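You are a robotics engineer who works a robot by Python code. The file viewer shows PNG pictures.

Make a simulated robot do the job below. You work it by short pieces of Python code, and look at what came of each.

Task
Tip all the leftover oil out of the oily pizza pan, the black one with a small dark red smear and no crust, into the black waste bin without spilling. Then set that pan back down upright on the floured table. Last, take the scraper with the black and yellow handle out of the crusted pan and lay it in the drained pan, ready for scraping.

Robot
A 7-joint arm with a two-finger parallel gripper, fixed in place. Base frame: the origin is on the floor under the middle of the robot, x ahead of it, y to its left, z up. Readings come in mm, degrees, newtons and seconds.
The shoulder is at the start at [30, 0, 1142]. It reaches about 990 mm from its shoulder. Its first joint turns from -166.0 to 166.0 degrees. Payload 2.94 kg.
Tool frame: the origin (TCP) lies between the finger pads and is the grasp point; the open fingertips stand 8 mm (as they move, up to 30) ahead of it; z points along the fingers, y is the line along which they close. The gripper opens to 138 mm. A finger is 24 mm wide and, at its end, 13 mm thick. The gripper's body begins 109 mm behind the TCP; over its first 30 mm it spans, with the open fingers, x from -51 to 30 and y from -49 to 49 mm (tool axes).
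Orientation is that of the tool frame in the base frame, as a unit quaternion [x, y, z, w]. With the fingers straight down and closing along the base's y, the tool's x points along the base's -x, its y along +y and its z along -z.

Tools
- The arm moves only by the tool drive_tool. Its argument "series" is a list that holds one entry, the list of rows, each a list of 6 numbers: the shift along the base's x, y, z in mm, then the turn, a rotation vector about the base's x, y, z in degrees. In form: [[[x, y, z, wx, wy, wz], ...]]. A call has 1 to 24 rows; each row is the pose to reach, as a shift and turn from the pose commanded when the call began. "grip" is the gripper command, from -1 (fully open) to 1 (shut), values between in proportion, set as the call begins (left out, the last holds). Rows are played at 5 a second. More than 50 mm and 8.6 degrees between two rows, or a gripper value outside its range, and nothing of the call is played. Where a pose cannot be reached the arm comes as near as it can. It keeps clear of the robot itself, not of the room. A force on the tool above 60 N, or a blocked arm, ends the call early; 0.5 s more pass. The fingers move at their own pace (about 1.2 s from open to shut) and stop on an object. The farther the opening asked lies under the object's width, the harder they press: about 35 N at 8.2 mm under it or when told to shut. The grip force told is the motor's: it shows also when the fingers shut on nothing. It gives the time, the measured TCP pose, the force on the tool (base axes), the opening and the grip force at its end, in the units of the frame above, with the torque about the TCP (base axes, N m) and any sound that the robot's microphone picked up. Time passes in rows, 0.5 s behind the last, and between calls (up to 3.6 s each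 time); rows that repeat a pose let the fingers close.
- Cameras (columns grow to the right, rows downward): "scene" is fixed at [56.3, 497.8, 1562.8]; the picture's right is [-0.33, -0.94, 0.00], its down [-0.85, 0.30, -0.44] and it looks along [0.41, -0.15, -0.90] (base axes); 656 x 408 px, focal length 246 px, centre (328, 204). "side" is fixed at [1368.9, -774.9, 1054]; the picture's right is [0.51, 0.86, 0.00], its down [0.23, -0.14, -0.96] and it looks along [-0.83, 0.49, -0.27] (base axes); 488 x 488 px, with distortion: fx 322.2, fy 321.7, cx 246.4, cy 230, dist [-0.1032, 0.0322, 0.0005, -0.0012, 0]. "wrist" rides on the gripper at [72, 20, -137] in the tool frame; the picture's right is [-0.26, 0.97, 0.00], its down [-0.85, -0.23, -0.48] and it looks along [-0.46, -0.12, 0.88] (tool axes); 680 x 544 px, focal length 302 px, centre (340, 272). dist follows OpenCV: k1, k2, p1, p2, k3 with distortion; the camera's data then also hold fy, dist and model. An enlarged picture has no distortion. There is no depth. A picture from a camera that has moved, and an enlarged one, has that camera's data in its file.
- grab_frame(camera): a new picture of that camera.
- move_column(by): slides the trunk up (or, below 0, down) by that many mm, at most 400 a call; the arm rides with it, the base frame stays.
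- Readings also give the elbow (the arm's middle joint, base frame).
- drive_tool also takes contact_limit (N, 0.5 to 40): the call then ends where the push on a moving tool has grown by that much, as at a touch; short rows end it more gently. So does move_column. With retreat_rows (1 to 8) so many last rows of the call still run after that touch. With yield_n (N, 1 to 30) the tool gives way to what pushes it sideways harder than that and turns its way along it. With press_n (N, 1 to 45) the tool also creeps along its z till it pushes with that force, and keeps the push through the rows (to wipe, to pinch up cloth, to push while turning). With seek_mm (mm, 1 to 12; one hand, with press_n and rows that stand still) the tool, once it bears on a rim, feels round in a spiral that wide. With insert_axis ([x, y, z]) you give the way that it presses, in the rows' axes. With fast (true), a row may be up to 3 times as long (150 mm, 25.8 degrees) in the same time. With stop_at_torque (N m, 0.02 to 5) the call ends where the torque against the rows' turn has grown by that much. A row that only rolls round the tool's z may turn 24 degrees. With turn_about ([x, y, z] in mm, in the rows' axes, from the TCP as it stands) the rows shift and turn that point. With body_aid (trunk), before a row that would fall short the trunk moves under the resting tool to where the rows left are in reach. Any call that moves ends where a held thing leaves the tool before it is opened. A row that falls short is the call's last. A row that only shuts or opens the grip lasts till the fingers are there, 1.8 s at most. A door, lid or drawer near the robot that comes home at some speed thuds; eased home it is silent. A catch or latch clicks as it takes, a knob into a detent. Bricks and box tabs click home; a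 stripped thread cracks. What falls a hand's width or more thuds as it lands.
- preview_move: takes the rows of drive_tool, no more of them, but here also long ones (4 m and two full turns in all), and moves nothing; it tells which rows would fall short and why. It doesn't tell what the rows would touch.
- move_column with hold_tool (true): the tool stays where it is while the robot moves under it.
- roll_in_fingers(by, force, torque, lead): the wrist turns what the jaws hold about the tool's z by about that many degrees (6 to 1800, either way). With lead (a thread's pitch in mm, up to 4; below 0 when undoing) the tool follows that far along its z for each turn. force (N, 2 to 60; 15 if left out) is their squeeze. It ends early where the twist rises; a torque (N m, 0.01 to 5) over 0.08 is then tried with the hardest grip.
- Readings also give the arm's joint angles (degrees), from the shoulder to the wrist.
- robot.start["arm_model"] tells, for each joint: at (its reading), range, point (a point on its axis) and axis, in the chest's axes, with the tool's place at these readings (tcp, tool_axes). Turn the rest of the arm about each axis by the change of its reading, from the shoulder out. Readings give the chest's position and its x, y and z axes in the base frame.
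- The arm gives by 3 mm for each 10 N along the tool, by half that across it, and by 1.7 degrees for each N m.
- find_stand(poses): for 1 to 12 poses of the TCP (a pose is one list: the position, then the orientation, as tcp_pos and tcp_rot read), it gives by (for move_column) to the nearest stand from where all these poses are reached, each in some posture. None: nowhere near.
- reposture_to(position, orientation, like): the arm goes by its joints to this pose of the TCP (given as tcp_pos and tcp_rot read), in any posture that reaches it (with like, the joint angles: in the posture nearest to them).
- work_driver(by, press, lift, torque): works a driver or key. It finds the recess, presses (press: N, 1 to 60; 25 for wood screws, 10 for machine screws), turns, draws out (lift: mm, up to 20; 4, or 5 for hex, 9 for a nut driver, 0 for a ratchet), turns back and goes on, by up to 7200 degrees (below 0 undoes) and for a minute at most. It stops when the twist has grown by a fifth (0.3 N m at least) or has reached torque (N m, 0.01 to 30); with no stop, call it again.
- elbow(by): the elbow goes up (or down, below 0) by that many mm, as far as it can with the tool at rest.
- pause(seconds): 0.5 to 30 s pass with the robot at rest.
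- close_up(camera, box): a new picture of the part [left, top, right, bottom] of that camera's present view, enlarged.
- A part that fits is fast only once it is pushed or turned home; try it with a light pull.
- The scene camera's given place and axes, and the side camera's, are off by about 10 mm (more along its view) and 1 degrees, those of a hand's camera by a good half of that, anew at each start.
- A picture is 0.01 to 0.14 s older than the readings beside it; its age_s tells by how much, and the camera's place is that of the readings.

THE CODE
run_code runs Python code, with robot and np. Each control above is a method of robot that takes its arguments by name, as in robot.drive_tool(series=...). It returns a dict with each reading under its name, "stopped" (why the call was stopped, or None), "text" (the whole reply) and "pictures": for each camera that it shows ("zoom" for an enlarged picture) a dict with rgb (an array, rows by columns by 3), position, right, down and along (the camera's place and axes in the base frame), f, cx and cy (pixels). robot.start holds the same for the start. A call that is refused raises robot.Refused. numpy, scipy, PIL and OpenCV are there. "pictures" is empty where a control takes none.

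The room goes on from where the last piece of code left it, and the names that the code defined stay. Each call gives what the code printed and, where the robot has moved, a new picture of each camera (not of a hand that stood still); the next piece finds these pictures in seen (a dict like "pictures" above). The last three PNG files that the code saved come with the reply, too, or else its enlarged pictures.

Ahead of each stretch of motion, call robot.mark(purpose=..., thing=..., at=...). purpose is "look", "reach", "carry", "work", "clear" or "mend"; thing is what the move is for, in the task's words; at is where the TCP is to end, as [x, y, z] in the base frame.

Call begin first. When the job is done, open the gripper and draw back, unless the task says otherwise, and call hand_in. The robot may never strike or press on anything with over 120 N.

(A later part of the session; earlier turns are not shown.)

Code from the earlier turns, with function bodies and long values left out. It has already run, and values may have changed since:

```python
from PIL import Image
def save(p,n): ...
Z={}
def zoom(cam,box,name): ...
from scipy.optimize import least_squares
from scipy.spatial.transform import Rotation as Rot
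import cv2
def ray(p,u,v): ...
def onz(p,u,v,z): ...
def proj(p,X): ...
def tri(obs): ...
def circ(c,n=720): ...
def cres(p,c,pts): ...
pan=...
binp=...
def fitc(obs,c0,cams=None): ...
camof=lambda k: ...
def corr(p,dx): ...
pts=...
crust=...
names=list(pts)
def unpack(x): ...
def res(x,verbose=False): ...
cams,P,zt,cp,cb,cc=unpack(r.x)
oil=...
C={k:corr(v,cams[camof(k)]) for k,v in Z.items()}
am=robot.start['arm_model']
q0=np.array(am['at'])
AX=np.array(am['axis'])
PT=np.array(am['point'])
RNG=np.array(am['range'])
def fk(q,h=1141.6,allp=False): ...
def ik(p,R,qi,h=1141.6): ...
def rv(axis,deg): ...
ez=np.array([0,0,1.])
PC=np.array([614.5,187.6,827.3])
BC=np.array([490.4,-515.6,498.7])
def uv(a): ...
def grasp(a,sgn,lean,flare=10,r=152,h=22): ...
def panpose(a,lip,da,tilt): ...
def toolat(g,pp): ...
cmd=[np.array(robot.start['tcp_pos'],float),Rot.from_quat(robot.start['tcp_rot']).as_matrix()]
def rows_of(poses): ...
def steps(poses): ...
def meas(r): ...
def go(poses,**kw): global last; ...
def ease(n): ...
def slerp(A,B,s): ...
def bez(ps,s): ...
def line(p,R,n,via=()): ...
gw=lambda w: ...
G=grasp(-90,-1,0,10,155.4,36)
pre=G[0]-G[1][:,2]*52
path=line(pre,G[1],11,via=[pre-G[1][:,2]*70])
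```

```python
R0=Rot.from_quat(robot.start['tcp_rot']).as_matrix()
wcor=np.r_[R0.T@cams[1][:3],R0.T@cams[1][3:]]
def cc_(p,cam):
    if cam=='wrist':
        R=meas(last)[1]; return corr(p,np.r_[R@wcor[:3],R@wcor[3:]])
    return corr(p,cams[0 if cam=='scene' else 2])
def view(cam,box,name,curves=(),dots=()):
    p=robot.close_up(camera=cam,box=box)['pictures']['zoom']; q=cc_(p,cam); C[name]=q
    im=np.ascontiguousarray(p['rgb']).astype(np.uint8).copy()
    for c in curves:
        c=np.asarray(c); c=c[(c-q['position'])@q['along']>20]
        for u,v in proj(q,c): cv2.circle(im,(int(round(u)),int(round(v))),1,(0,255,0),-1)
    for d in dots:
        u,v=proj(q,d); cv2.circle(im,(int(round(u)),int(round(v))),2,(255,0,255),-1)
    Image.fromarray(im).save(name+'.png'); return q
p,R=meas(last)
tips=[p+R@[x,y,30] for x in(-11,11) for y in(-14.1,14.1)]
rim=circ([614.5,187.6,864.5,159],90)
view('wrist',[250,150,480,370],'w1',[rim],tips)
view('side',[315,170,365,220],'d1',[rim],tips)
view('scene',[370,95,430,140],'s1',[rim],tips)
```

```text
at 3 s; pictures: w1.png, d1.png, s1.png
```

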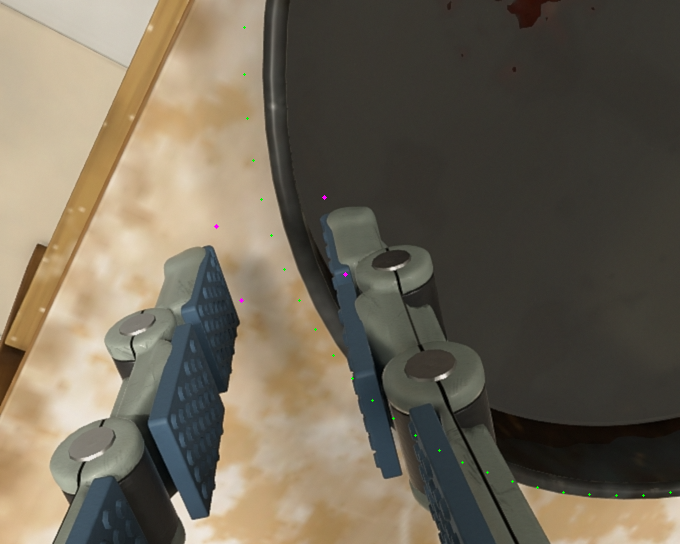

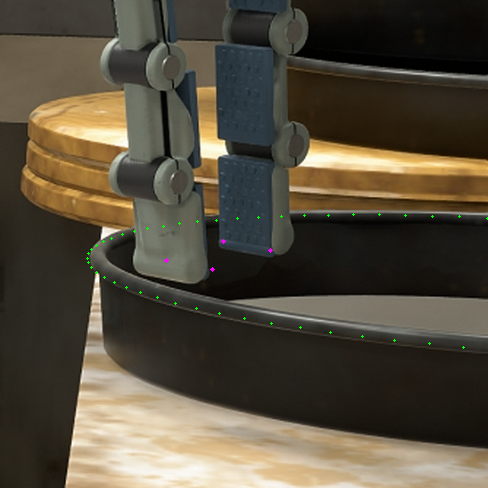

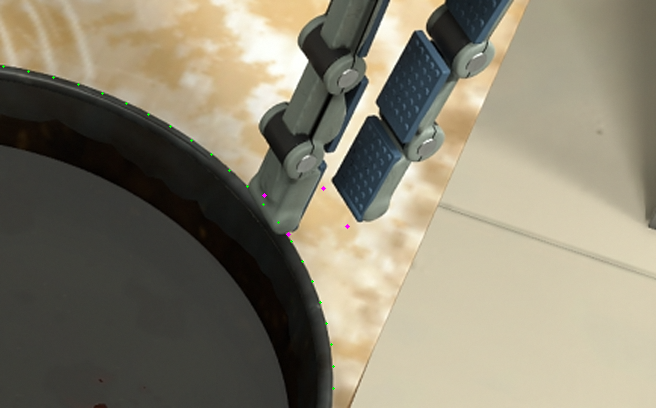

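```python
RAW={k:(v,R0) for k,v in Z.items()}
RAW['w0']=(robot.start['pictures']['wrist'],R0)
p1,R1=meas(last); p0=np.array(robot.start['tcp_pos'])
for n,cam,box in(('w1','wrist',[250,150,480,370]),('d1','side',[315,170,365,220]),('s1','scene',[370,95,430,140])):
    RAW[n]=(robot.close_up(camera=cam,box=box)['pictures']['zoom'],R1)
RAW['w1f']=(robot.grab_frame(camera='wrist')['pictures']['wrist'],R1)
fing=[('w1',1,1,-1,209,246),('w1',1,-1,-1,239,320),('w1',1,1,1,323,217),('d1',1,1,1,220,247),('d1',1,-1,1,272,256),('d1',1,-1,-1,208,277),
('s1',1,-1,-1,333,181),('s1',1,1,-1,360,222),('s1',1,1,1,298,229),
('w0',0,1,-1,224,287),('w0',0,-1,-1,240,317),('w_pan',0,1,1,233,395),('w_pan',0,-1,1,239,468),('s_hand',0,-1,-1,316,285),('s_hand',0,1,-1,345,312),('d_hand',0,1,1,311,438),('d_hand',0,-1,1,339,437)]
pan2=dict(pan); pan2['w1']=[(265,10),(263,80),(268,160),(282,230),(303,290),(335,350),(520,487),(600,498),(670,497)]; pan2['w1f']=[(381,2),(358,50),(342,110),(560,336),(620,302),(670,257)]
pts['tc'][0].append(('w1f',266,19)) if len(pts['tc'][0])==3 else None
def allc(cams):
    out={}
    for k,(v,R) in RAW.items():
        d=cams[camof(k)]
        if k[0]=='w': d=np.r_[R@R0.T@d[:3],R@R0.T@d[3:]]
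        out[k]=corr(v,d)
    return out
def res2(x,verbose=False):
    cams,P,zt,cp,cb,cc=unpack(x); C=allc(cams); t0,t1,hw=x[-3:]
    out=[(cams[:,:3]/np.array([[8],[4],[8]])).ravel(),(cams[:,3:]/np.array([[.7],[.4],[.7]])).ravel(),[(t0-8)/1,(t1-30)/1,(hw-11.5)/1]]
    s=1.5e-3
    for n,X in zip(names,P):
        for k,u,v in pts[n][0]:
            e=(proj(C[k],X)-[u,v])/C[k]['f']/(s*(6 if pts[n][1]=='weak' or k=='w1f' else 1)); out.append(e)
            if verbose: print(n,k,e.round(1))
        if pts[n][1]=='floor': out.append([X[2]/1.])
        if pts[n][1]=='tab': out.append([(X[2]-zt)/.5])
    for k,i,sx,sy,u,v in fing:
        X=(p0+R0@[sx*hw,sy*69,t0]) if i==0 else (p1+R1@[sx*hw,sy*14.15,t1])
        e=(proj(C[k],X)-[u,v])/C[k]['f']*((X-C[k]['position'])@C[k]['along'])/.8; out.append(e)
        if verbose: print(k,e.round(1))
    for ob,c in((pan2,cp),(binp,cb),(crust,cc)):
        for k,v in ob.items():
            e=cres(C[k],c,v)/C[k]['f']/(2*s); out.append(e)
            if verbose: print(k,e.round(1))
    return np.concatenate(out)
x1=np.r_[cams.ravel(),P.ravel(),zt,cp,cb,cc,8,30,11.5]
rr=least_squares(res2,x1,x_scale=np.r_[[1,1,1,.1,.1,.1]*3,np.ones(len(x1)-18)])
cams,P,zt,cp,cb,cc=unpack(rr.x); res2(rr.x,True); print(cams,zt,cp,cb,cc,rr.x[-3:],sep='\n')
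C=allc(cams); wcor=np.r_[R0.T@cams[1][:3],R0.T@cams[1][3:]]
save(RAW['w1f'][0],'w1f.png')
```

```text
tc s_tile [0.8 2.3]
tc d_tile [ 0.8 -0.3]
tc w_tile [-0.1  1.4]
tc w1f [-0.1 -0.6]
t1 s_tile [-0.7 -0.5]
t1 w_tile [-0.4 -0.3]
t2 s_tile [-1.1 -1. ]
t2 w_tile [-0.7 -0.7]
A s_tab [1.3 0.1]
A d_tab [ 0.8 -0.1]
A w_tab [ 0.  -0.1]
B s_tab2 [0.3 0.4]
B d_tab [0.7 0.4]
smear s_pan [0.  0.1]
smear w_pan [0. 0.]
w1 [ 0.7 -1.1]
w1 [-0.1 -0.4]
w1 [-1.3 -0.9]
d1 [-0.6  0.2]
d1 [-1.7  0.5]
d1 [ 0.7 -0.1]
s1 [ 0.2 -0. ]
s1 [-0.5 -0.4]
s1 [0.8 0.5]
w0 [0.4 0.1]
w0 [0.8 0.4]
w_pan [0.2 0.6]
w_pan [0.8 1.2]
s_hand [0.1 0.3]
s_hand [-0.6 -0.2]
d_hand [ 1.4 -0.3]
d_hand [-1.3 -0.8]
s_pan [-0.4 -0.4 -0.7 -0.3 -0.3 -0.4 -0.6 -0.7 -0.6 -0.2  1.3  0.  -0.5 -0.1 -0.5]
w_pan [ 0.2  1.9  1.9  1.4  0.5  0.6  0.4 -1.2  0.9  0.3 -1.6]
d_pan [ 0.1 -0.   0.2  0.6  0.9 -0.4 -0.6 -0.1  0.2 -0.1]
w1 [-1.1 -1.1 -0.4  0.1  0.5  0.9  0.7 -0.6 -0.4]
w1f [ 0.2  0.6 -1.9  0.9  1.1  0.3]
s_bin [-0.   0.2 -0.1 -0.1  0.2  0.3 -0.1 -0.2 -0.3  0.8 -0.1  0.   0.1 -0.9]
w_bin [-0.6 -0.6  0.9 -0.4  0.1 -0.2  0.5  0.1  0.1 -0.7  0.6  0.6 -0.1 -0.3  0.1  0.3 -0.4]
d_bin [ 0.4 -0.1  0.3  0.2 -0.1 -0.  -0.6]
s_crust [ 0.4  2.1  1.6 -0.7 -1.3  0.2 -0.3 -0.4 -0.3  0.   0.4  1.1  0.7 -0.3 -1.9 -1.2]
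d_crust [-0.2  0.1  0.2  0.4  0.5 -0.   0.2  0.4  0.3  0.3  0.2]
[[ -0.83  -6.85   2.74   0.65   0.12   0.2 ]
 [-10.39   1.91   8.48   0.37  -0.11  -0.7 ]
 [ -0.72   1.93   6.41   0.79  -0.57  -0.11]]
831.3775088975482
[613.52 194.16 868.91 160.11]
[ 488.94 -508.01  497.47  196.25]
[276.46 600.21 951.73 159.53]
[10.22 28.07 11.64]
at 3 s; pictures: w1f.png
```

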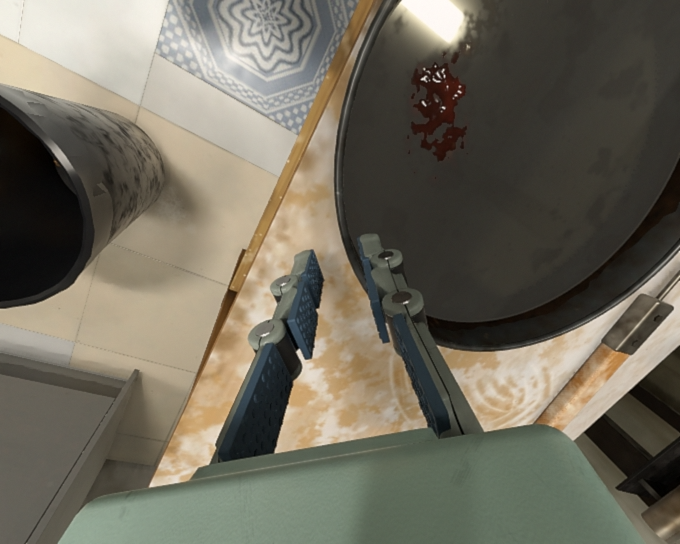

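```python
PC=np.array([613.5,194.2,831.4]); BC=np.array([489,-508,497.5])
G=grasp(-90,-1,0,10,156.3,33.6)
path=line(G[0],G[1],7,via=[G[0]-G[1][:,2]*35])
robot.mark(purpose='reach',thing='oily pizza pan',at=list(map(float,G[0])))
r=go(path,contact_limit=6)
rim=circ(cp,90)
view('wrist',[250,150,480,370],'w2',[rim])
view('side',[315,175,365,225],'d2',[rim])
view('scene',[365,100,425,145],'s2',[rim])
```

```text
t: 5.2
tcp_pos: [615.1, 38.1, 863.9]
tcp_rot: [0.001, 0.996, 0.086, -0.001]
ft_force: [0.1, 0.1, 0.1]
wrist_torque: [-0.02, 0.01, 0.02]
gripper_width: 28.3
grasp_force: 0.0
joint angles: [4.6, 51.5, 5.9, 80.6, 7.1, 48.6, -5.6]
elbow: [333.1, -19.6, 1339.0]
joints allow a turn about the tool's z of: [210.0, -200.0]
trunk travel left (down, up): [-362.0, 91.0]
chest position: [-0.2, -1.0, 1141.6]
chest axes: [[1.0, 0.0, -0.0001], [0.0, 1.0, 0.0], [0.0001, 0.0, 1.0]]
err [ 1.6  0.2 -1.1] [-0.13  0.12 -0.1 ]
at 5 s; pictures: scene, wrist, side, w2.png, d2.png, s2.png
```

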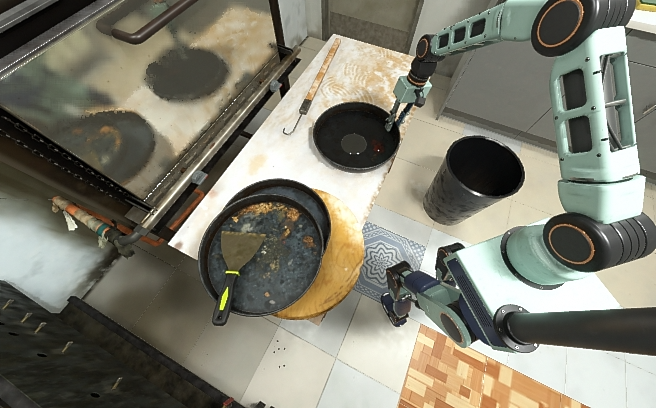

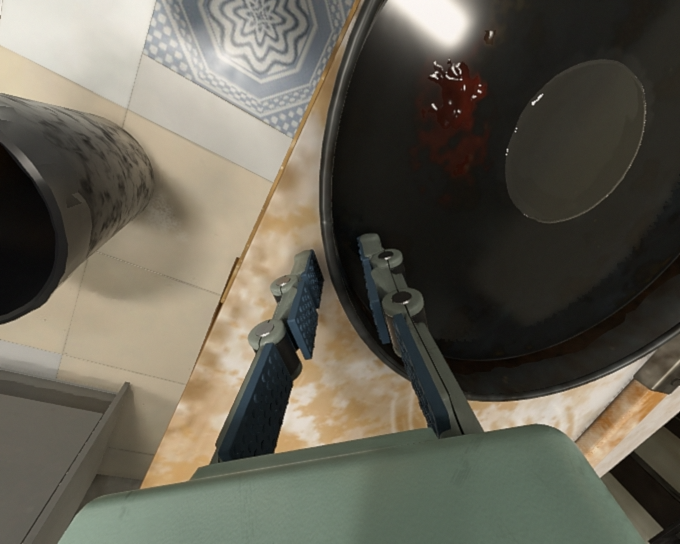

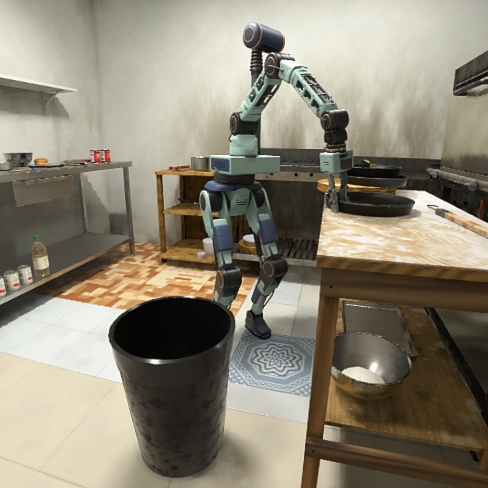

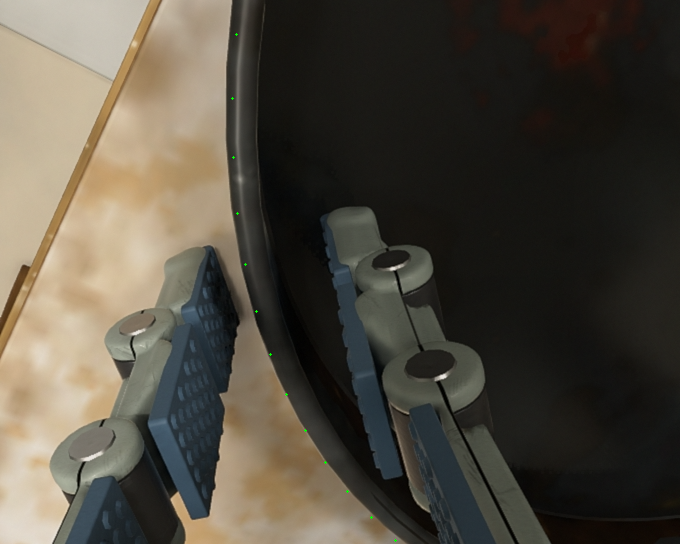

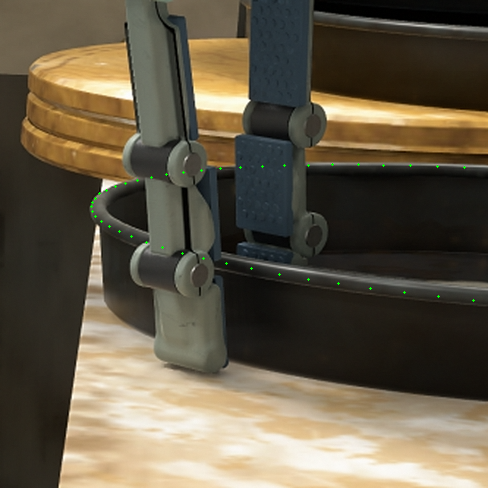

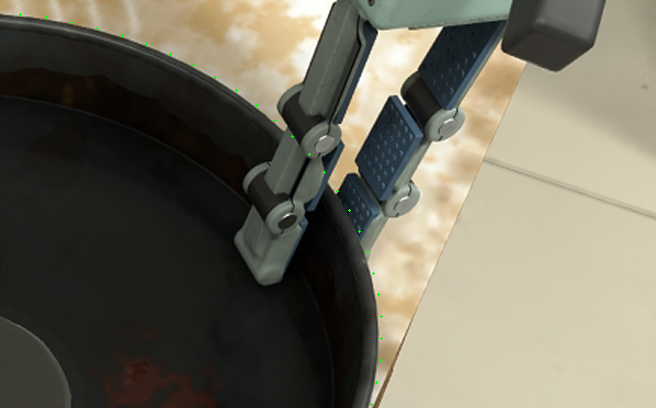

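```python
robot.mark(purpose='reach',thing='oily pizza pan',at=list(map(float,G[0])))
r=go([tuple(cmd)],grip=1)
view('wrist',[250,150,480,370],'w2',[rim])
view('side',[315,160,425,230],'d2',[rim])
view('scene',[300,90,425,185],'s2',[rim])
```

```text
t: 6.6
tcp_pos: [614.8, 37.9, 864.0]
tcp_rot: [-0.002, 0.997, 0.081, -0.001]
ft_force: [-0.6, 0.2, 0.8]
mean force: [-0.38, 0.13, 0.19]
wrist_torque: [-0.39, -0.05, 0.16]
gripper_width: 4.2
grasp_force: 33.5
joint angles: [4.0, 51.4, 5.5, 80.7, 6.6, 48.5, -5.2]
elbow: [331.2, -19.1, 1338.0]
joints allow a turn about the tool's z of: [210.0, -200.0]
trunk travel left (down, up): [-362.0, 91.0]
chest position: [-0.4, -0.9, 1141.6]
chest axes: [[1.0, 0.0, 0.0001], [0.0, 1.0, -0.0001], [-0.0001, 0.0001, 1.0]]
err [ 1.3  0.  -1. ] [-0.71  0.09  0.24]
at 8 s; pictures: scene, wrist, side, w2.png, d2.png, s2.png
```

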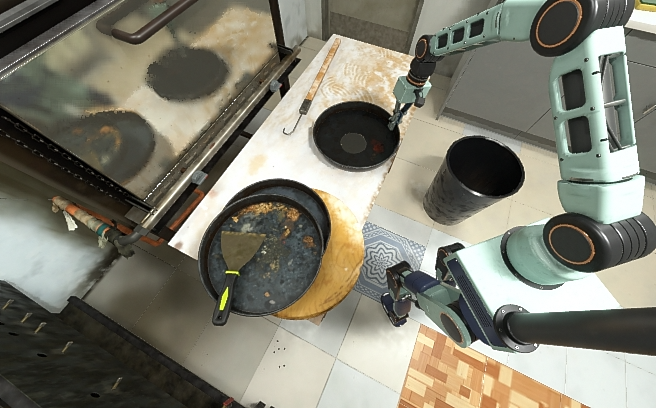

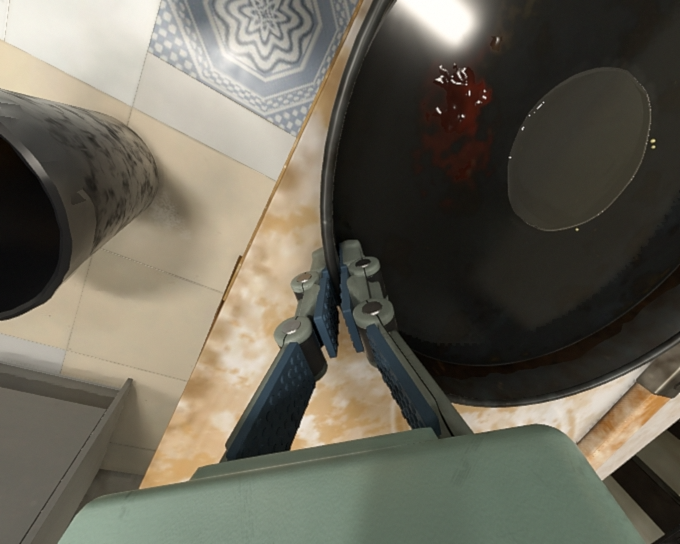

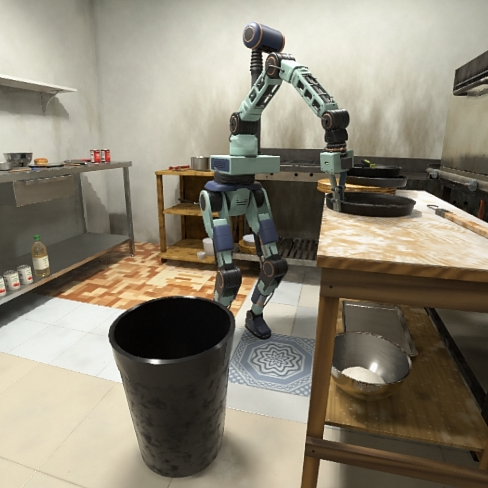

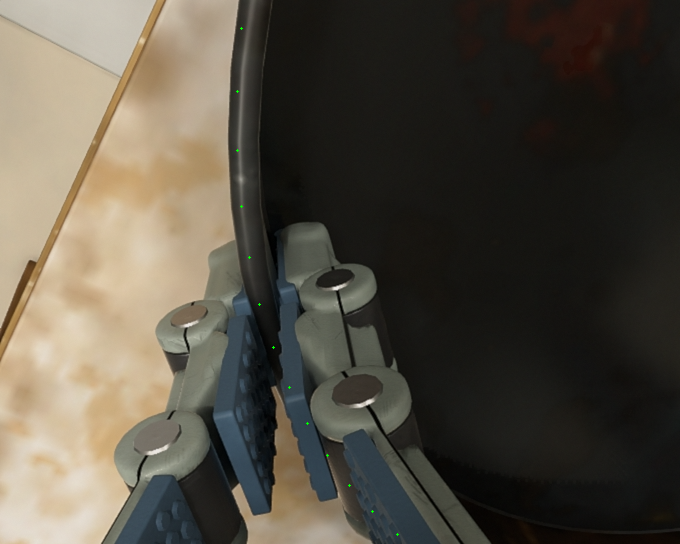

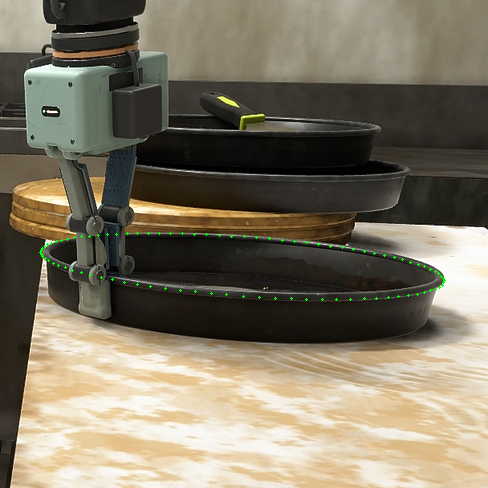

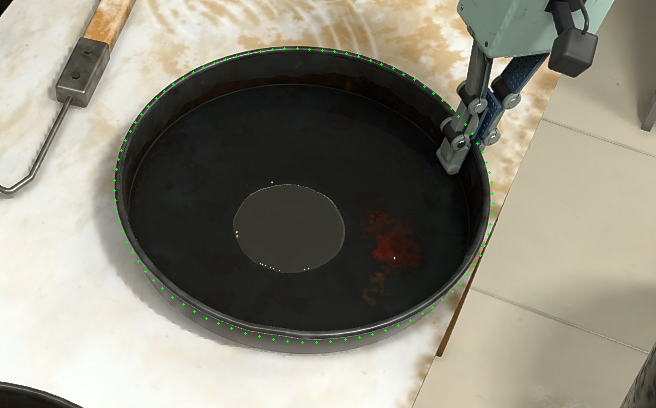

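```python
Gm=meas(last)
up=G[0]+[0,0,55]
robot.mark(purpose='carry',thing='oily pizza pan',at=list(map(float,up)))
r=go(line(up,G[1],6))
rim2=circ(cp+[5,0,55,0],90)
view('wrist',[250,0,680,420],'w3',[rim2])
view('side',[315,150,425,230],'d3',[rim2])
view('scene',[300,80,425,180],'s3',[rim2])
```

```text
t: 9.3
tcp_pos: [613.9, 37.6, 918.7]
tcp_rot: [-0.001, 0.997, 0.083, -0.001]
ft_force: [0.3, 0.9, -5.9]
wrist_torque: [-0.98, 0.03, 0.02]
gripper_width: 4.5
grasp_force: 33.8
joint angles: [4.5, 46.2, 5.8, 80.4, 6.8, 54.0, -4.5]
elbow: [311.9, -20.9, 1368.2]
joints allow a turn about the tool's z of: [200.0, -200.0]
trunk travel left (down, up): [-362.0, 91.0]
chest position: [0.2, -0.7, 1141.6]
chest axes: [[1.0, 0.0, -0.0005], [0.0, 1.0, -0.0003], [0.0005, 0.0003, 1.0]]
err [ 0.4 -0.3 -1.3] [-0.48  0.1   0.12]
at 10 s; pictures: scene, wrist, side, w3.png, d3.png, s3.png
```

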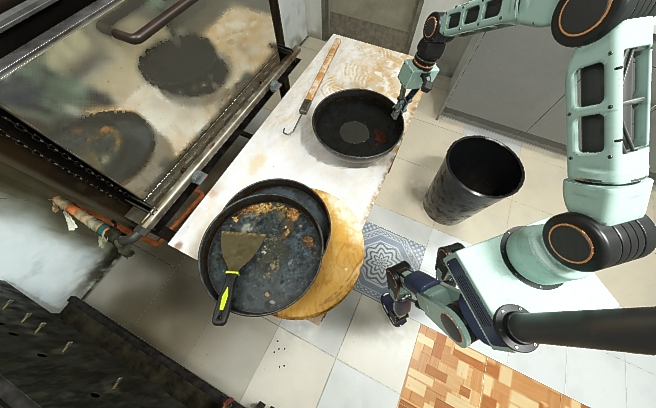

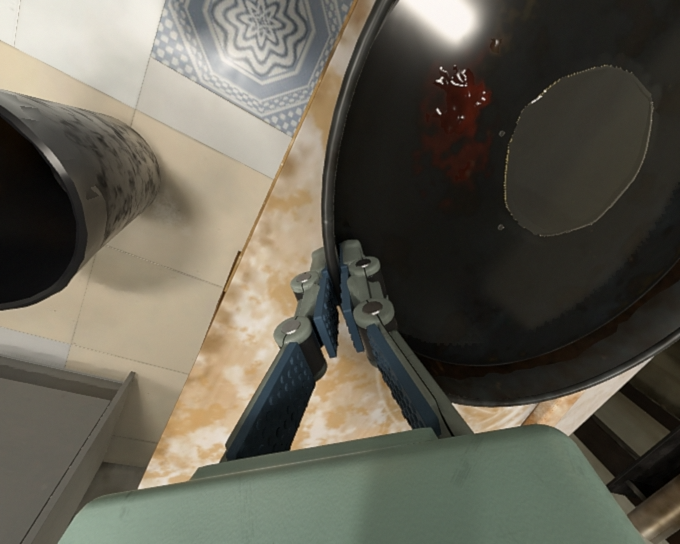

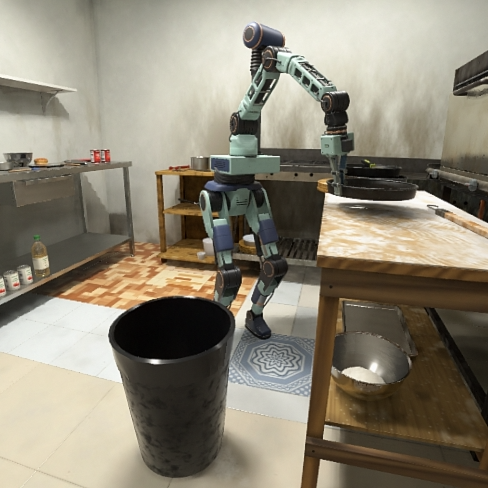

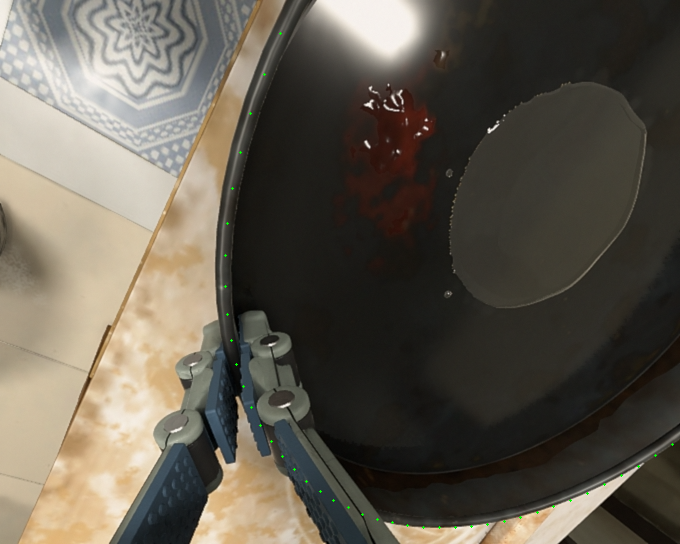

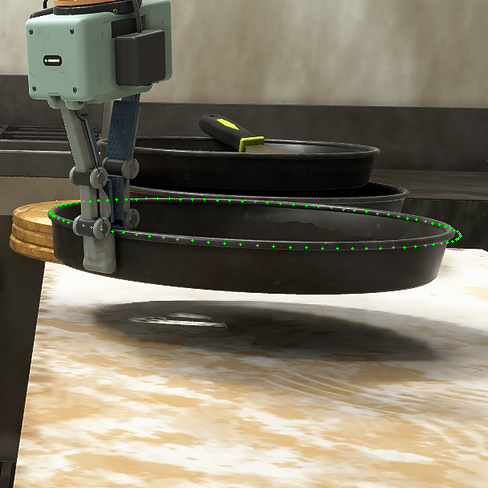

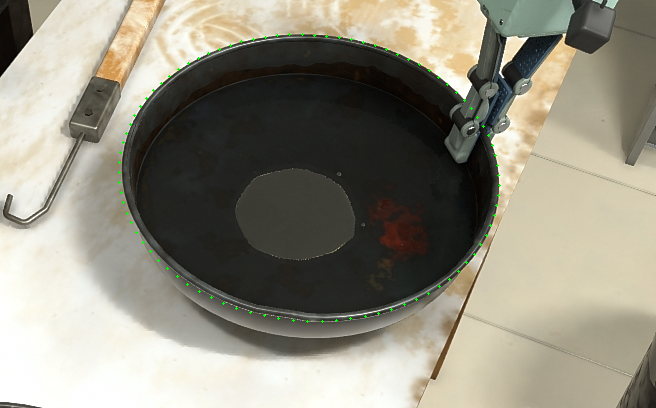

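```python
q=view('side',[330,190,380,225],'d4')
print(onz(C['d3'],160,320,831.4),onz(C['d3'],225,325,831.4),onz(C['d3'],133,320,831.4))
Gg=(G[0],G[1])
def pp(lip,da,t): return toolat(Gg,panpose(-90,np.array(lip,float),da,t))
rad=(BC-[30,0,0])*[1,1,0]; print(np.linalg.norm(rad),np.degrees(np.arctan2(rad[1],rad[0]))); rad/=np.linalg.norm(rad)
for h in (1141.6-280,1141.6-230):
  q=np.array(last['joint angles'])
  q,e=ik(*pp(BC-rad*25+[0,0,425],20,0),q); print('top',q,e)
  for t,da,dz in((0,20,130),(15,22,100),(30,26,80),(45,34,60),(60,44,50),(75,54,45),(90,62,45),(105,66,45),(115,68,45)):
    p,R=pp(BC-rad*25+[0,0,dz],da,t); q,e=ik(p,R,q,h); a=fk(q,h,True)[2]; print(t,p,q,round(e,1),'elb',a[3],'wr',a[5],'edge dist',round((590-a[5][0]-a[5][1])/1.414))
```

```text
[567.19 163.47 831.4 ] [608.23 198.34 831.4 ] [556.53 141.38 831.4 ]
684.6495453880036 -47.90082108159969
top [ 74.3   51.99 -10.86  69.61  20.79  62.52 -21.44] 0.007224596080087777
0 [ 177.83 -596.61  624.1 ] [ 74.42  53.21 -10.63  69.91  21.06  61.03 -21.85] 0.0 elb [ 106.85 -299.79 1050.24] wr [ 133.37 -612.76  891.95] edge dist 756
15 [ 190.84 -603.15  675.3 ] [ 62.53  49.98 -18.8   68.13  10.46  63.23 -11.5 ] 0.0 elb [ 157.08 -269.12 1068.3 ] wr [ 212.73 -594.27  946.28] edge dist 687
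30 [ 226.85 -609.14  731.21] [ 50.76  50.76 -25.81  61.52  -0.26  69.4   -3.46] 0.0 elb [ 207.23 -241.43 1065.43] wr [ 310.38 -568.37  986.83] edge dist 600
45 [ 286.58 -614.68  776.63] [ 40.44  55.21 -31.12  52.48 -10.18  74.81  -0.47] 0.0 elb [ 256.32 -217.02 1042.93] wr [ 415.85 -527.45  999.49] edge dist 496
60 [ 357.44 -600.31  817.13] [ 28.92  58.07 -36.41  50.26 -20.36  75.01   1.6 ] 0.0 elb [ 300.38 -173.53 1028.62] wr [ 507.27 -455.6   992.03] edge dist 381
75 [ 422.65 -557.71  844.24] [ 14.3   58.83 -42.66  58.57 -31.54  70.05   8.28] 0.0 elb [ 335.41 -102.7  1026.37] wr [ 567.51 -358.3   959.27] edge dist 269
90 [ 470.64 -492.45  855.8 ] [ -1.08  61.88 -49.35  69.47 -41.96  67.01  19.65] 0.0 elb [ 358.46  -20.71 1011.57] wr [ 596.39 -255.95  903.11] edge dist 176
105 [ 503.89 -418.37  846.  ] [-12.16  70.55 -53.33  73.61 -47.72  71.86  30.  ] 0.0 elb [374.27  45.18 962.15] wr [ 614.09 -170.82  822.38] edge dist 104
115 [ 520.69 -369.54  827.88] [-17.04  78.24 -54.39  73.11 -49.59  77.55  35.08] 0.0 elb [379.    76.92 915.4 ] wr [ 619.11 -125.92  757.56] edge dist 68
top [ 74.3   51.99 -10.86  69.61  20.79  62.52 -21.44] 0.007224596080087777
0 [ 177.83 -596.61  624.1 ] [ 74.87  57.72  -9.81  70.05  21.91  56.47 -23.1 ] 0.0 elb [ 108.56 -313.68 1075.38] wr [ 133.37 -612.76  891.95] edge dist 756
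15 [ 190.84 -603.15  675.3 ] [ 62.33  53.88 -18.92  69.72  12.07  58.   -12.1 ] 0.0 elb [ 164.14 -280.55 1097.68] wr [ 212.73 -594.27  946.28] edge dist 687
30 [ 226.85 -609.14  731.21] [ 49.83  54.16 -26.93  64.39   1.74  63.81  -2.99] 0.0 elb [ 217.99 -247.6  1097.64] wr [ 310.38 -568.37  986.83] edge dist 600
45 [ 286.58 -614.68  776.63] [ 39.    58.3  -32.92  56.19  -7.96  69.31   1.23] 0.0 elb [ 268.1  -217.66 1076.32] wr [ 415.85 -527.45  999.49] edge dist 496
60 [ 357.44 -600.31  817.13] [ 27.26  61.44 -38.68  53.87 -17.76  70.16   4.28] 0.0 elb [ 312.67 -170.65 1060.19] wr [ 507.27 -455.6   992.03] edge dist 381
75 [ 422.65 -557.71  844.24] [ 12.77  63.44 -45.32  60.75 -28.03  66.3   11.14] 0.0 elb [ 349.18  -98.24 1050.99] wr [ 567.51 -358.3   959.27] edge dist 269
90 [ 470.64 -492.45  855.8 ] [ -2.25  68.02 -52.06  69.91 -37.04  64.19  21.94] 0.0 elb [ 372.52  -14.49 1026.76] wr [ 596.39 -255.95  903.11] edge dist 176
105 [ 503.89 -418.37  846.  ] [-12.73  77.64 -55.66  71.96 -41.69  70.23  31.31] 0.0 elb [383.26  49.88 969.75] wr [ 614.09 -170.82  822.38] edge dist 104
115 [ 520.69 -369.54  827.88] [-17.11  85.67 -56.55  69.77 -43.2   76.93  35.63] 0.0 elb [382.82  77.81 919.96] wr [ 619.11 -125.92  757.56] edge dist 68
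at 10 s; pictures: d4.png
```

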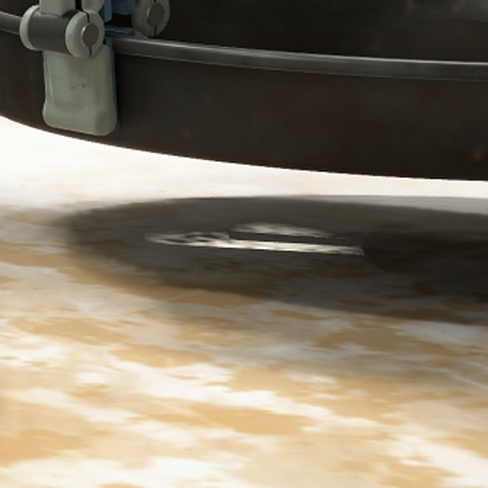

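```python
def trap(n,a=.28):
    t=(np.arange(n)+.5)/n; v=np.minimum(1,np.minimum(t,1-t)/a); v=np.sin(v*np.pi/2); return np.cumsum(v)/v.sum()
def arc(p,R,ss,zf=None):
    c=np.array([30,0,0.]); a=cmd[0]-c; b=np.array(p)-c
    ra,rb=np.hypot(*a[:2]),np.hypot(*b[:2]); ta,tb=np.arctan2(a[1],a[0]),np.arctan2(b[1],b[0]); out=[]
    for s in ss:
        r_=ra+(rb-ra)*s; t=ta+(tb-ta)*s; z=a[2]+(b[2]-a[2])*s if zf is None else zf(s)
        out.append((c+[r_*np.cos(t),r_*np.sin(t),z],slerp(cmd[1],R,s)))
    return out
L0=BC-rad*20
top=pp(L0+uv(24)*15+[0,0,425],24,0)
path=arc(*top,trap(24)); print(top[0],steps(path).max(0)); pv=robot.preview_move(series=[rows_of(path)])['text']; print(pv)
if pv.startswith('every row'):
    robot.mark(purpose='carry',thing='oily pizza pan',at=list(map(float,top[0])))
    r=go(path)
    view('scene',[300,80,425,180],'s4')
    view('side',[315,170,425,240],'d4')
```

```text
[ 203.08 -614.49  919.1 ] [44.61  3.45]
every row is in reach
t: 15.6
tcp_pos: [203.0, -614.0, 916.2]
tcp_rot: [0.542, 0.836, 0.072, 0.044]
ft_force: [0.0, -0.5, -5.5]
wrist_torque: [-0.36, 0.85, 0.01]
gripper_width: 4.5
grasp_force: 34.3
joint angles: [73.1, 56.7, -10.6, 60.5, 19.9, 67.0, -21.7]
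elbow: [117.7, -310.8, 1312.6]
joints allow a turn about the tool's z of: [210.0, -180.0]
trunk travel left (down, up): [-362.0, 91.0]
chest position: [-0.1, -1.5, 1141.6]
chest axes: [[1.0, 0.0, -0.0003], [0.0, 1.0, 0.0006], [0.0003, -0.0006, 1.0]]
err [-0.08  0.49 -2.9 ] [0.1  0.4  0.11]
at 17 s; pictures: scene, wrist, side, s4.png, d4.png
```

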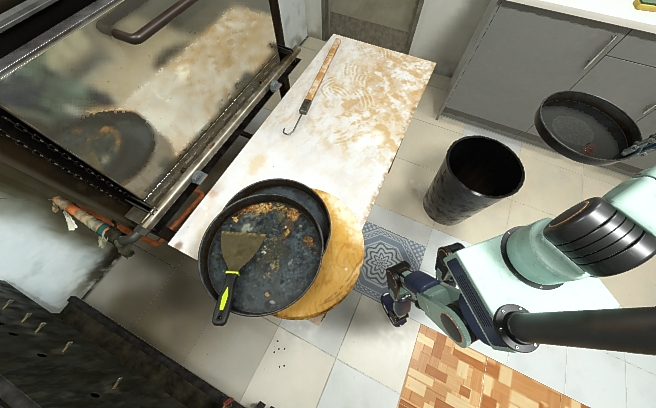

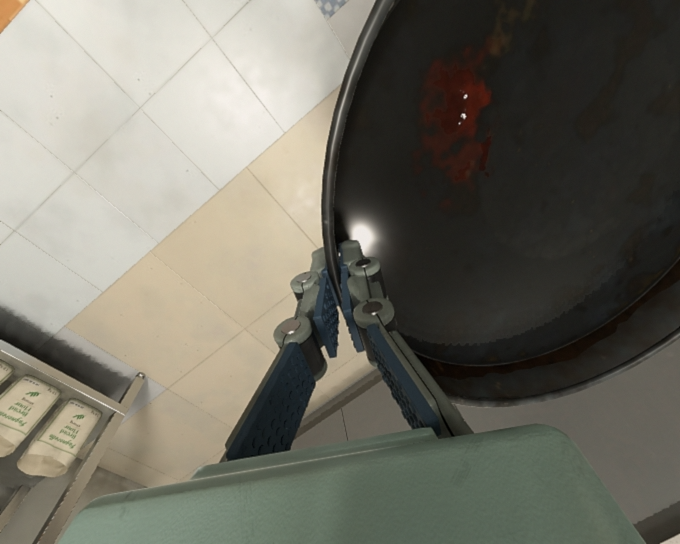

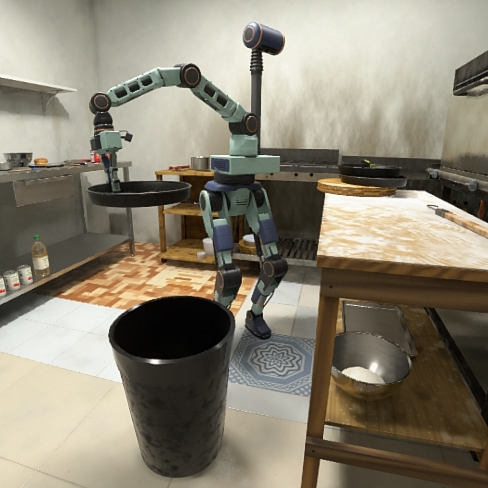

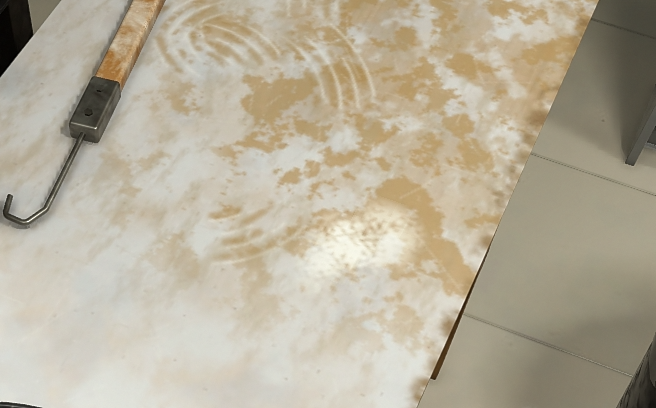

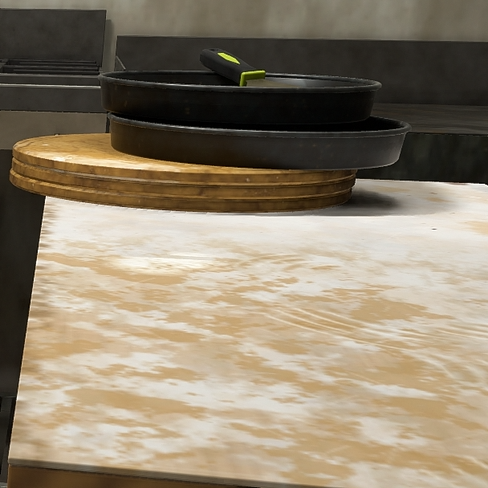

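```python
view('scene',[525,82,656,172],'s5')
view('side',[80,150,200,230],'d5')
view('wrist',[320,0,680,400],'w5')
```

```text
at 17 s; pictures: s5.png, d5.png, w5.png
```

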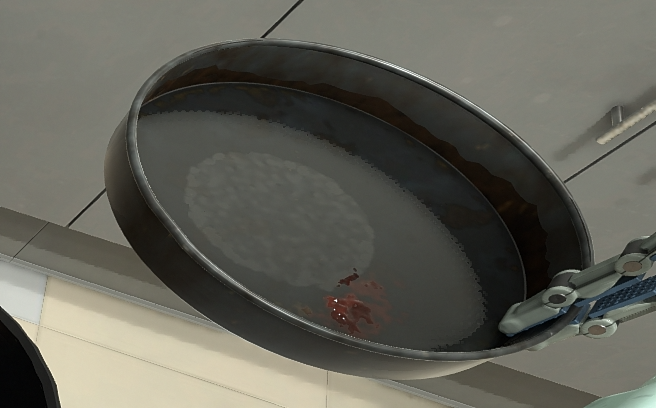

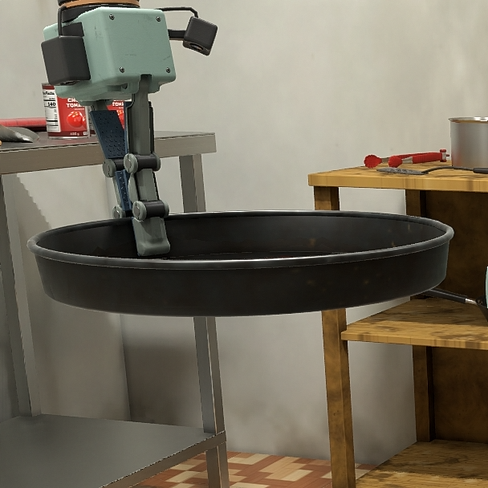

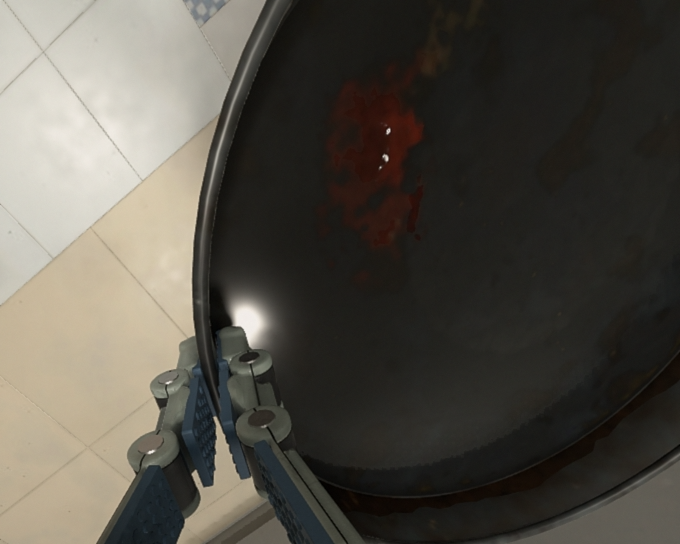

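```python
robot.mark(purpose='carry',thing='oily pizza pan',at=list(map(float,cmd[0]+[0,0,-270])))
r=robot.move_column(by=-270); last=r; print(r['text'])
cmd[0]=cmd[0]+[0,0,-270]
print(meas(r)[0]-cmd[0])
from scipy.interpolate import PchipInterpolator as PI
TT=[0,20,45,70,90,110]
fda=PI(TT,[24,26,36,50,56,58]); fdz=PI(TT,[155,105,65,50,48,48]); fd=PI(TT,[15,15,5,-10,-25,-35])
def pour(t):
    da=float(fda(t)); return pp(L0+uv(da)*float(fd(t))+[0,0,float(fdz(t))],da,t)
path=[pour(t) for t in 65*trap(24,.2)]
print(steps(path).max(0)); print(robot.preview_move(series=[rows_of([pour(t) for t in np.linspace(5,110,22)])])['text'])
q=np.array(last['joint angles'])
for t in (0,20,45,70,90,100,110):
    p,R=pour(t); q,e=ik(p,R,q,871.6); a=fk(q,871.6,True)[2]; print(t,p,q,round(e,1),'elb',a[3],'wr',a[5],'edge dist',round((590-a[5][0]-a[5][1])/1.414))
```

```text
t: 21.6
tcp_pos: [201.7, -614.1, 647.6]
tcp_rot: [0.542, 0.836, 0.071, 0.047]
ft_force: [0.5, 0.4, -6.6]
wrist_torque: [-0.37, 0.94, 0.03]
gripper_width: 4.5
grasp_force: 33.7
joint angles: [72.0, 56.7, -12.8, 61.0, 22.1, 66.9, -22.9]
elbow: [121.7, -306.4, 1042.7]
trunk travel left (down, up): [-92.0, 361.0]
chest position: [1.8, 0.2, 872.3]
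chest axes: [[1.0, 0.0, -0.0003], [0.0, 1.0, 0.0006], [0.0003, -0.0006, 1.0]]
[-1.38  0.39 -1.5 ]
[15.81  3.72]
every row is in reach
0 [ 203.08 -614.49  649.1 ] [ 72.07  56.7  -12.77  60.63  22.17  67.35 -22.73] 0.0 elb [ 121.15 -307.   1041.36] wr [ 159.85 -633.71  916.95] edge dist 752
20 [ 223.42 -616.15  706.46] [ 56.93  52.9  -23.18  60.54   9.05  67.86 -10.55] 0.0 elb [ 185.79 -264.82 1063.68] wr [ 265.78 -595.46  974.34] edge dist 650
45 [ 298.46 -621.85  781.63] [ 39.71  57.63 -33.83  49.56  -7.06  74.76  -2.97] 0.0 elb [ 263.5  -219.58 1040.32] wr [ 424.61 -530.17 1004.49] edge dist 492
70 [ 398.23 -585.35  840.74] [ 19.86  61.16 -44.12  52.76 -23.52  71.66   3.58] 0.0 elb [ 329.68 -134.48 1023.71] wr [ 549.61 -404.93  976.82] edge dist 315
90 [ 459.71 -516.7   858.8 ] [  4.01  67.84 -52.48  59.45 -34.46  72.28  14.89] 0.0 elb [368.55 -51.85 988.05] wr [ 609.48 -294.64  906.12] edge dist 195
100 [ 486.64 -475.9   854.63] [ -1.38  74.04 -55.25  59.02 -37.99  76.58  19.71] 0.0 elb [382.06 -20.61 951.82] wr [ 633.27 -246.81  854.71] edge dist 144
110 [ 512.13 -434.68  841.07] [ -4.26  81.84 -57.12  54.78 -40.46  83.48  22.65] 0.0 elb [390.13  -2.91 904.29] wr [ 654.08 -207.49  793.92] edge dist 101
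at 22 s; pictures: scene, wrist, side
```

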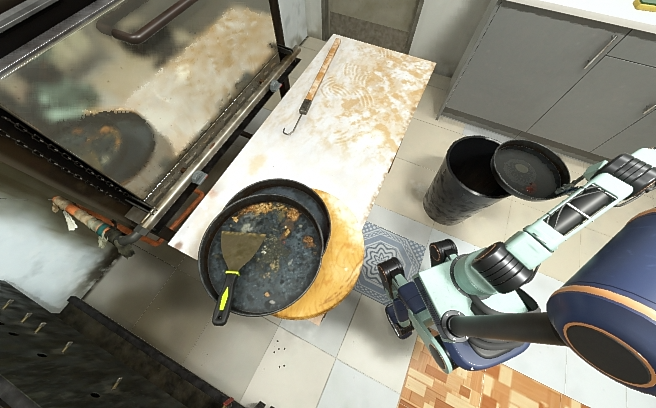

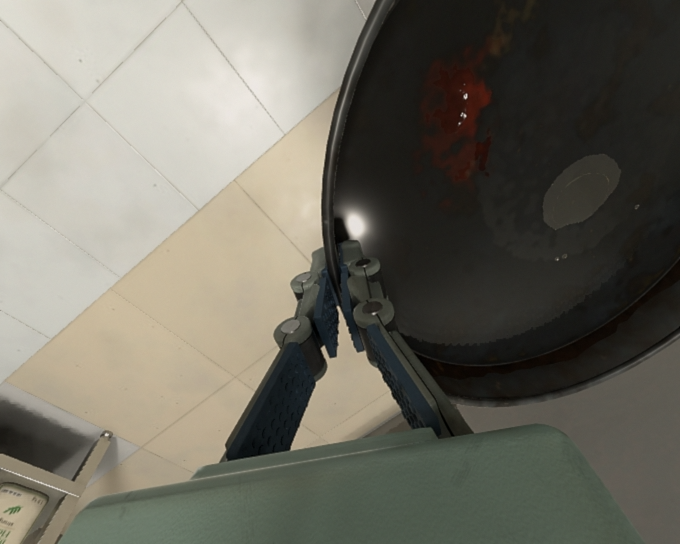

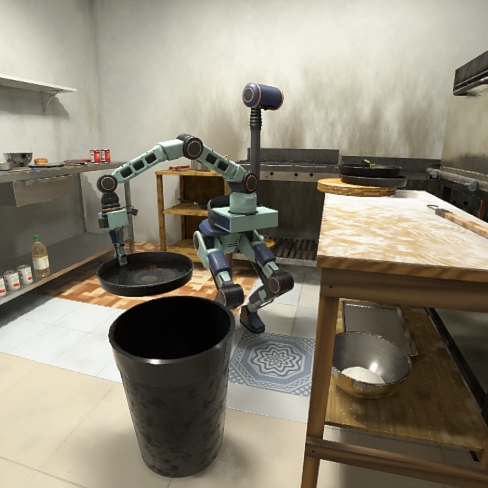

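```python
path=[pour(t) for t in 55*trap(24,.2)]
robot.mark(purpose='work',thing='oily pizza pan',at=list(map(float,pour(100)[0])))
r=go(path)
view('scene',[420,100,570,215],'s6')
view('side',[90,190,260,380],'d6',dots=[BC])
```

```text
t: 29.4
tcp_pos: [338.8, -612.9, 808.4]
tcp_rot: [0.375, 0.845, -0.348, -0.157]
ft_force: [0.5, 0.3, -6.2]
wrist_torque: [-0.26, 0.35, -0.04]
gripper_width: 4.2
grasp_force: 33.2
joint angles: [32.9, 58.9, -36.2, 48.5, -15.0, 74.9, -1.0]
elbow: [293.3, -192.1, 1032.2]
joints allow a turn about the tool's z of: [190.0, -180.0]
trunk travel left (down, up): [-92.0, 361.0]
chest position: [0.4, -0.8, 872.5]
chest axes: [[1.0, 0.0, -0.0003], [0.0, 1.0, 0.0005], [0.0003, -0.0005, 1.0]]
err [-0.2   1.88 -0.77] [0.27 0.07 0.35]
at 31 s; pictures: scene, wrist, side, s6.png, d6.png
```

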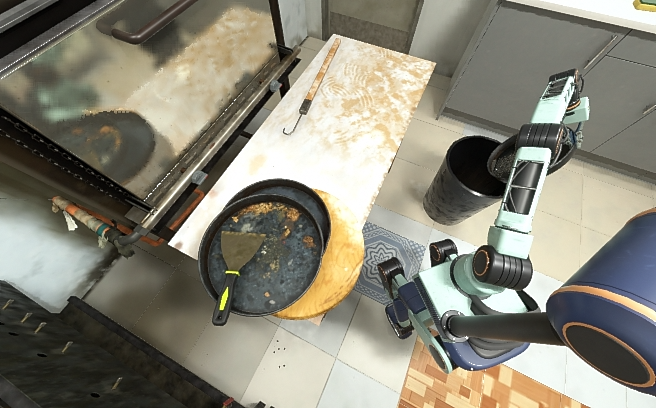

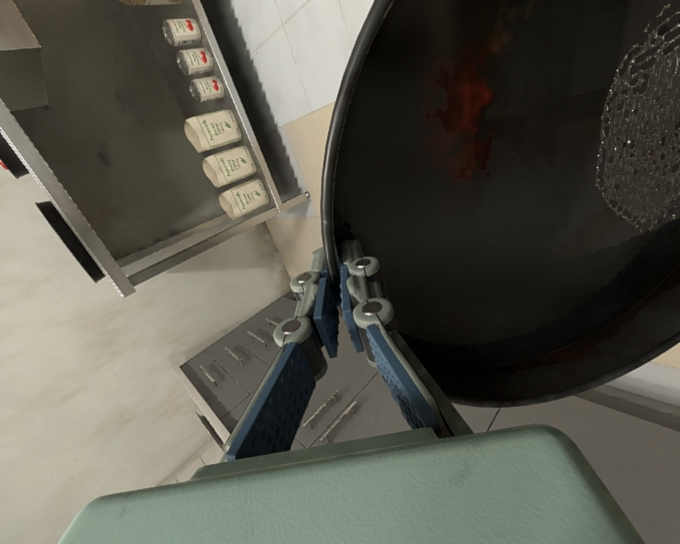

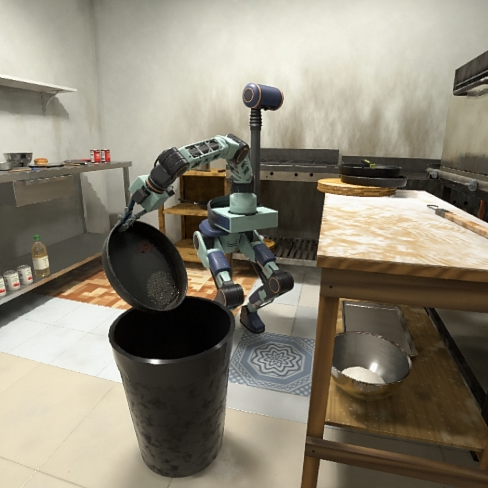

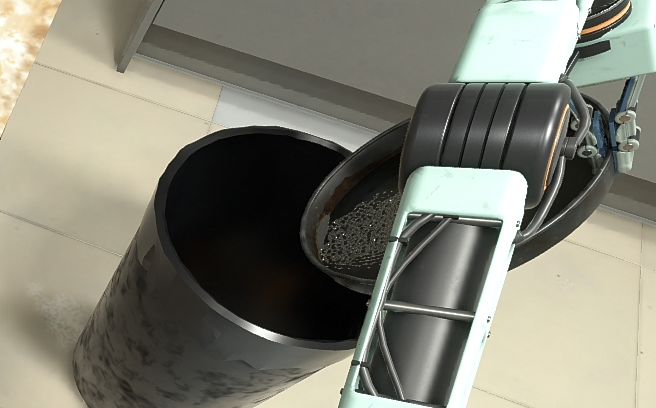

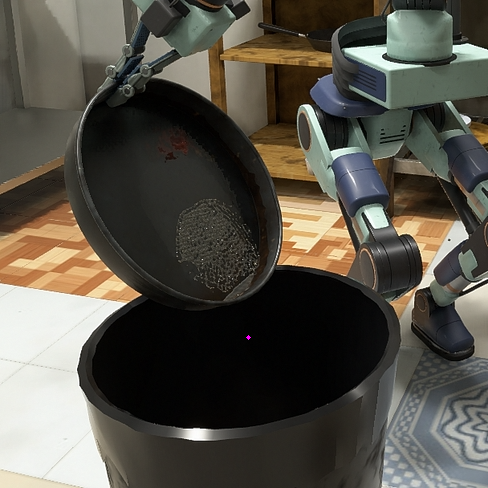

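```python
path=[pour(t) for t in 55+48*trap(22,.25)]
print(robot.preview_move(series=[rows_of(path)])['text'])
robot.mark(purpose='work',thing='oily pizza pan',at=list(map(float,path[-1][0])))
r=go(path)
view('scene',[450,110,560,200],'s6')
view('side',[120,215,250,345],'d6',dots=[BC])
```

```text
every row is in reach
t: 36.0
tcp_pos: [493.1, -462.3, 850.6]
tcp_rot: [-0.188, -0.664, 0.694, 0.203]
ft_force: [0.6, 0.7, -5.7]
wrist_torque: [0.25, -0.12, 0.01]
gripper_width: 4.2
grasp_force: 33.1
joint angles: [-2.2, 74.9, -53.7, 59.0, -41.0, 78.5, 21.7]
elbow: [380.2, -14.7, 945.6]
joints allow a turn about the tool's z of: [190.0, -200.0]
trunk travel left (down, up): [-92.0, 361.0]
chest position: [0.5, -0.8, 872.5]
chest axes: [[1.0, 0.0, -0.0005], [0.0, 1.0, 0.0005], [0.0005, -0.0005, 1.0]]
err [-1.28  1.17 -0.93] [0.54 0.25 0.19]
at 38 s; pictures: scene, wrist, side, s6.png, d6.png
```

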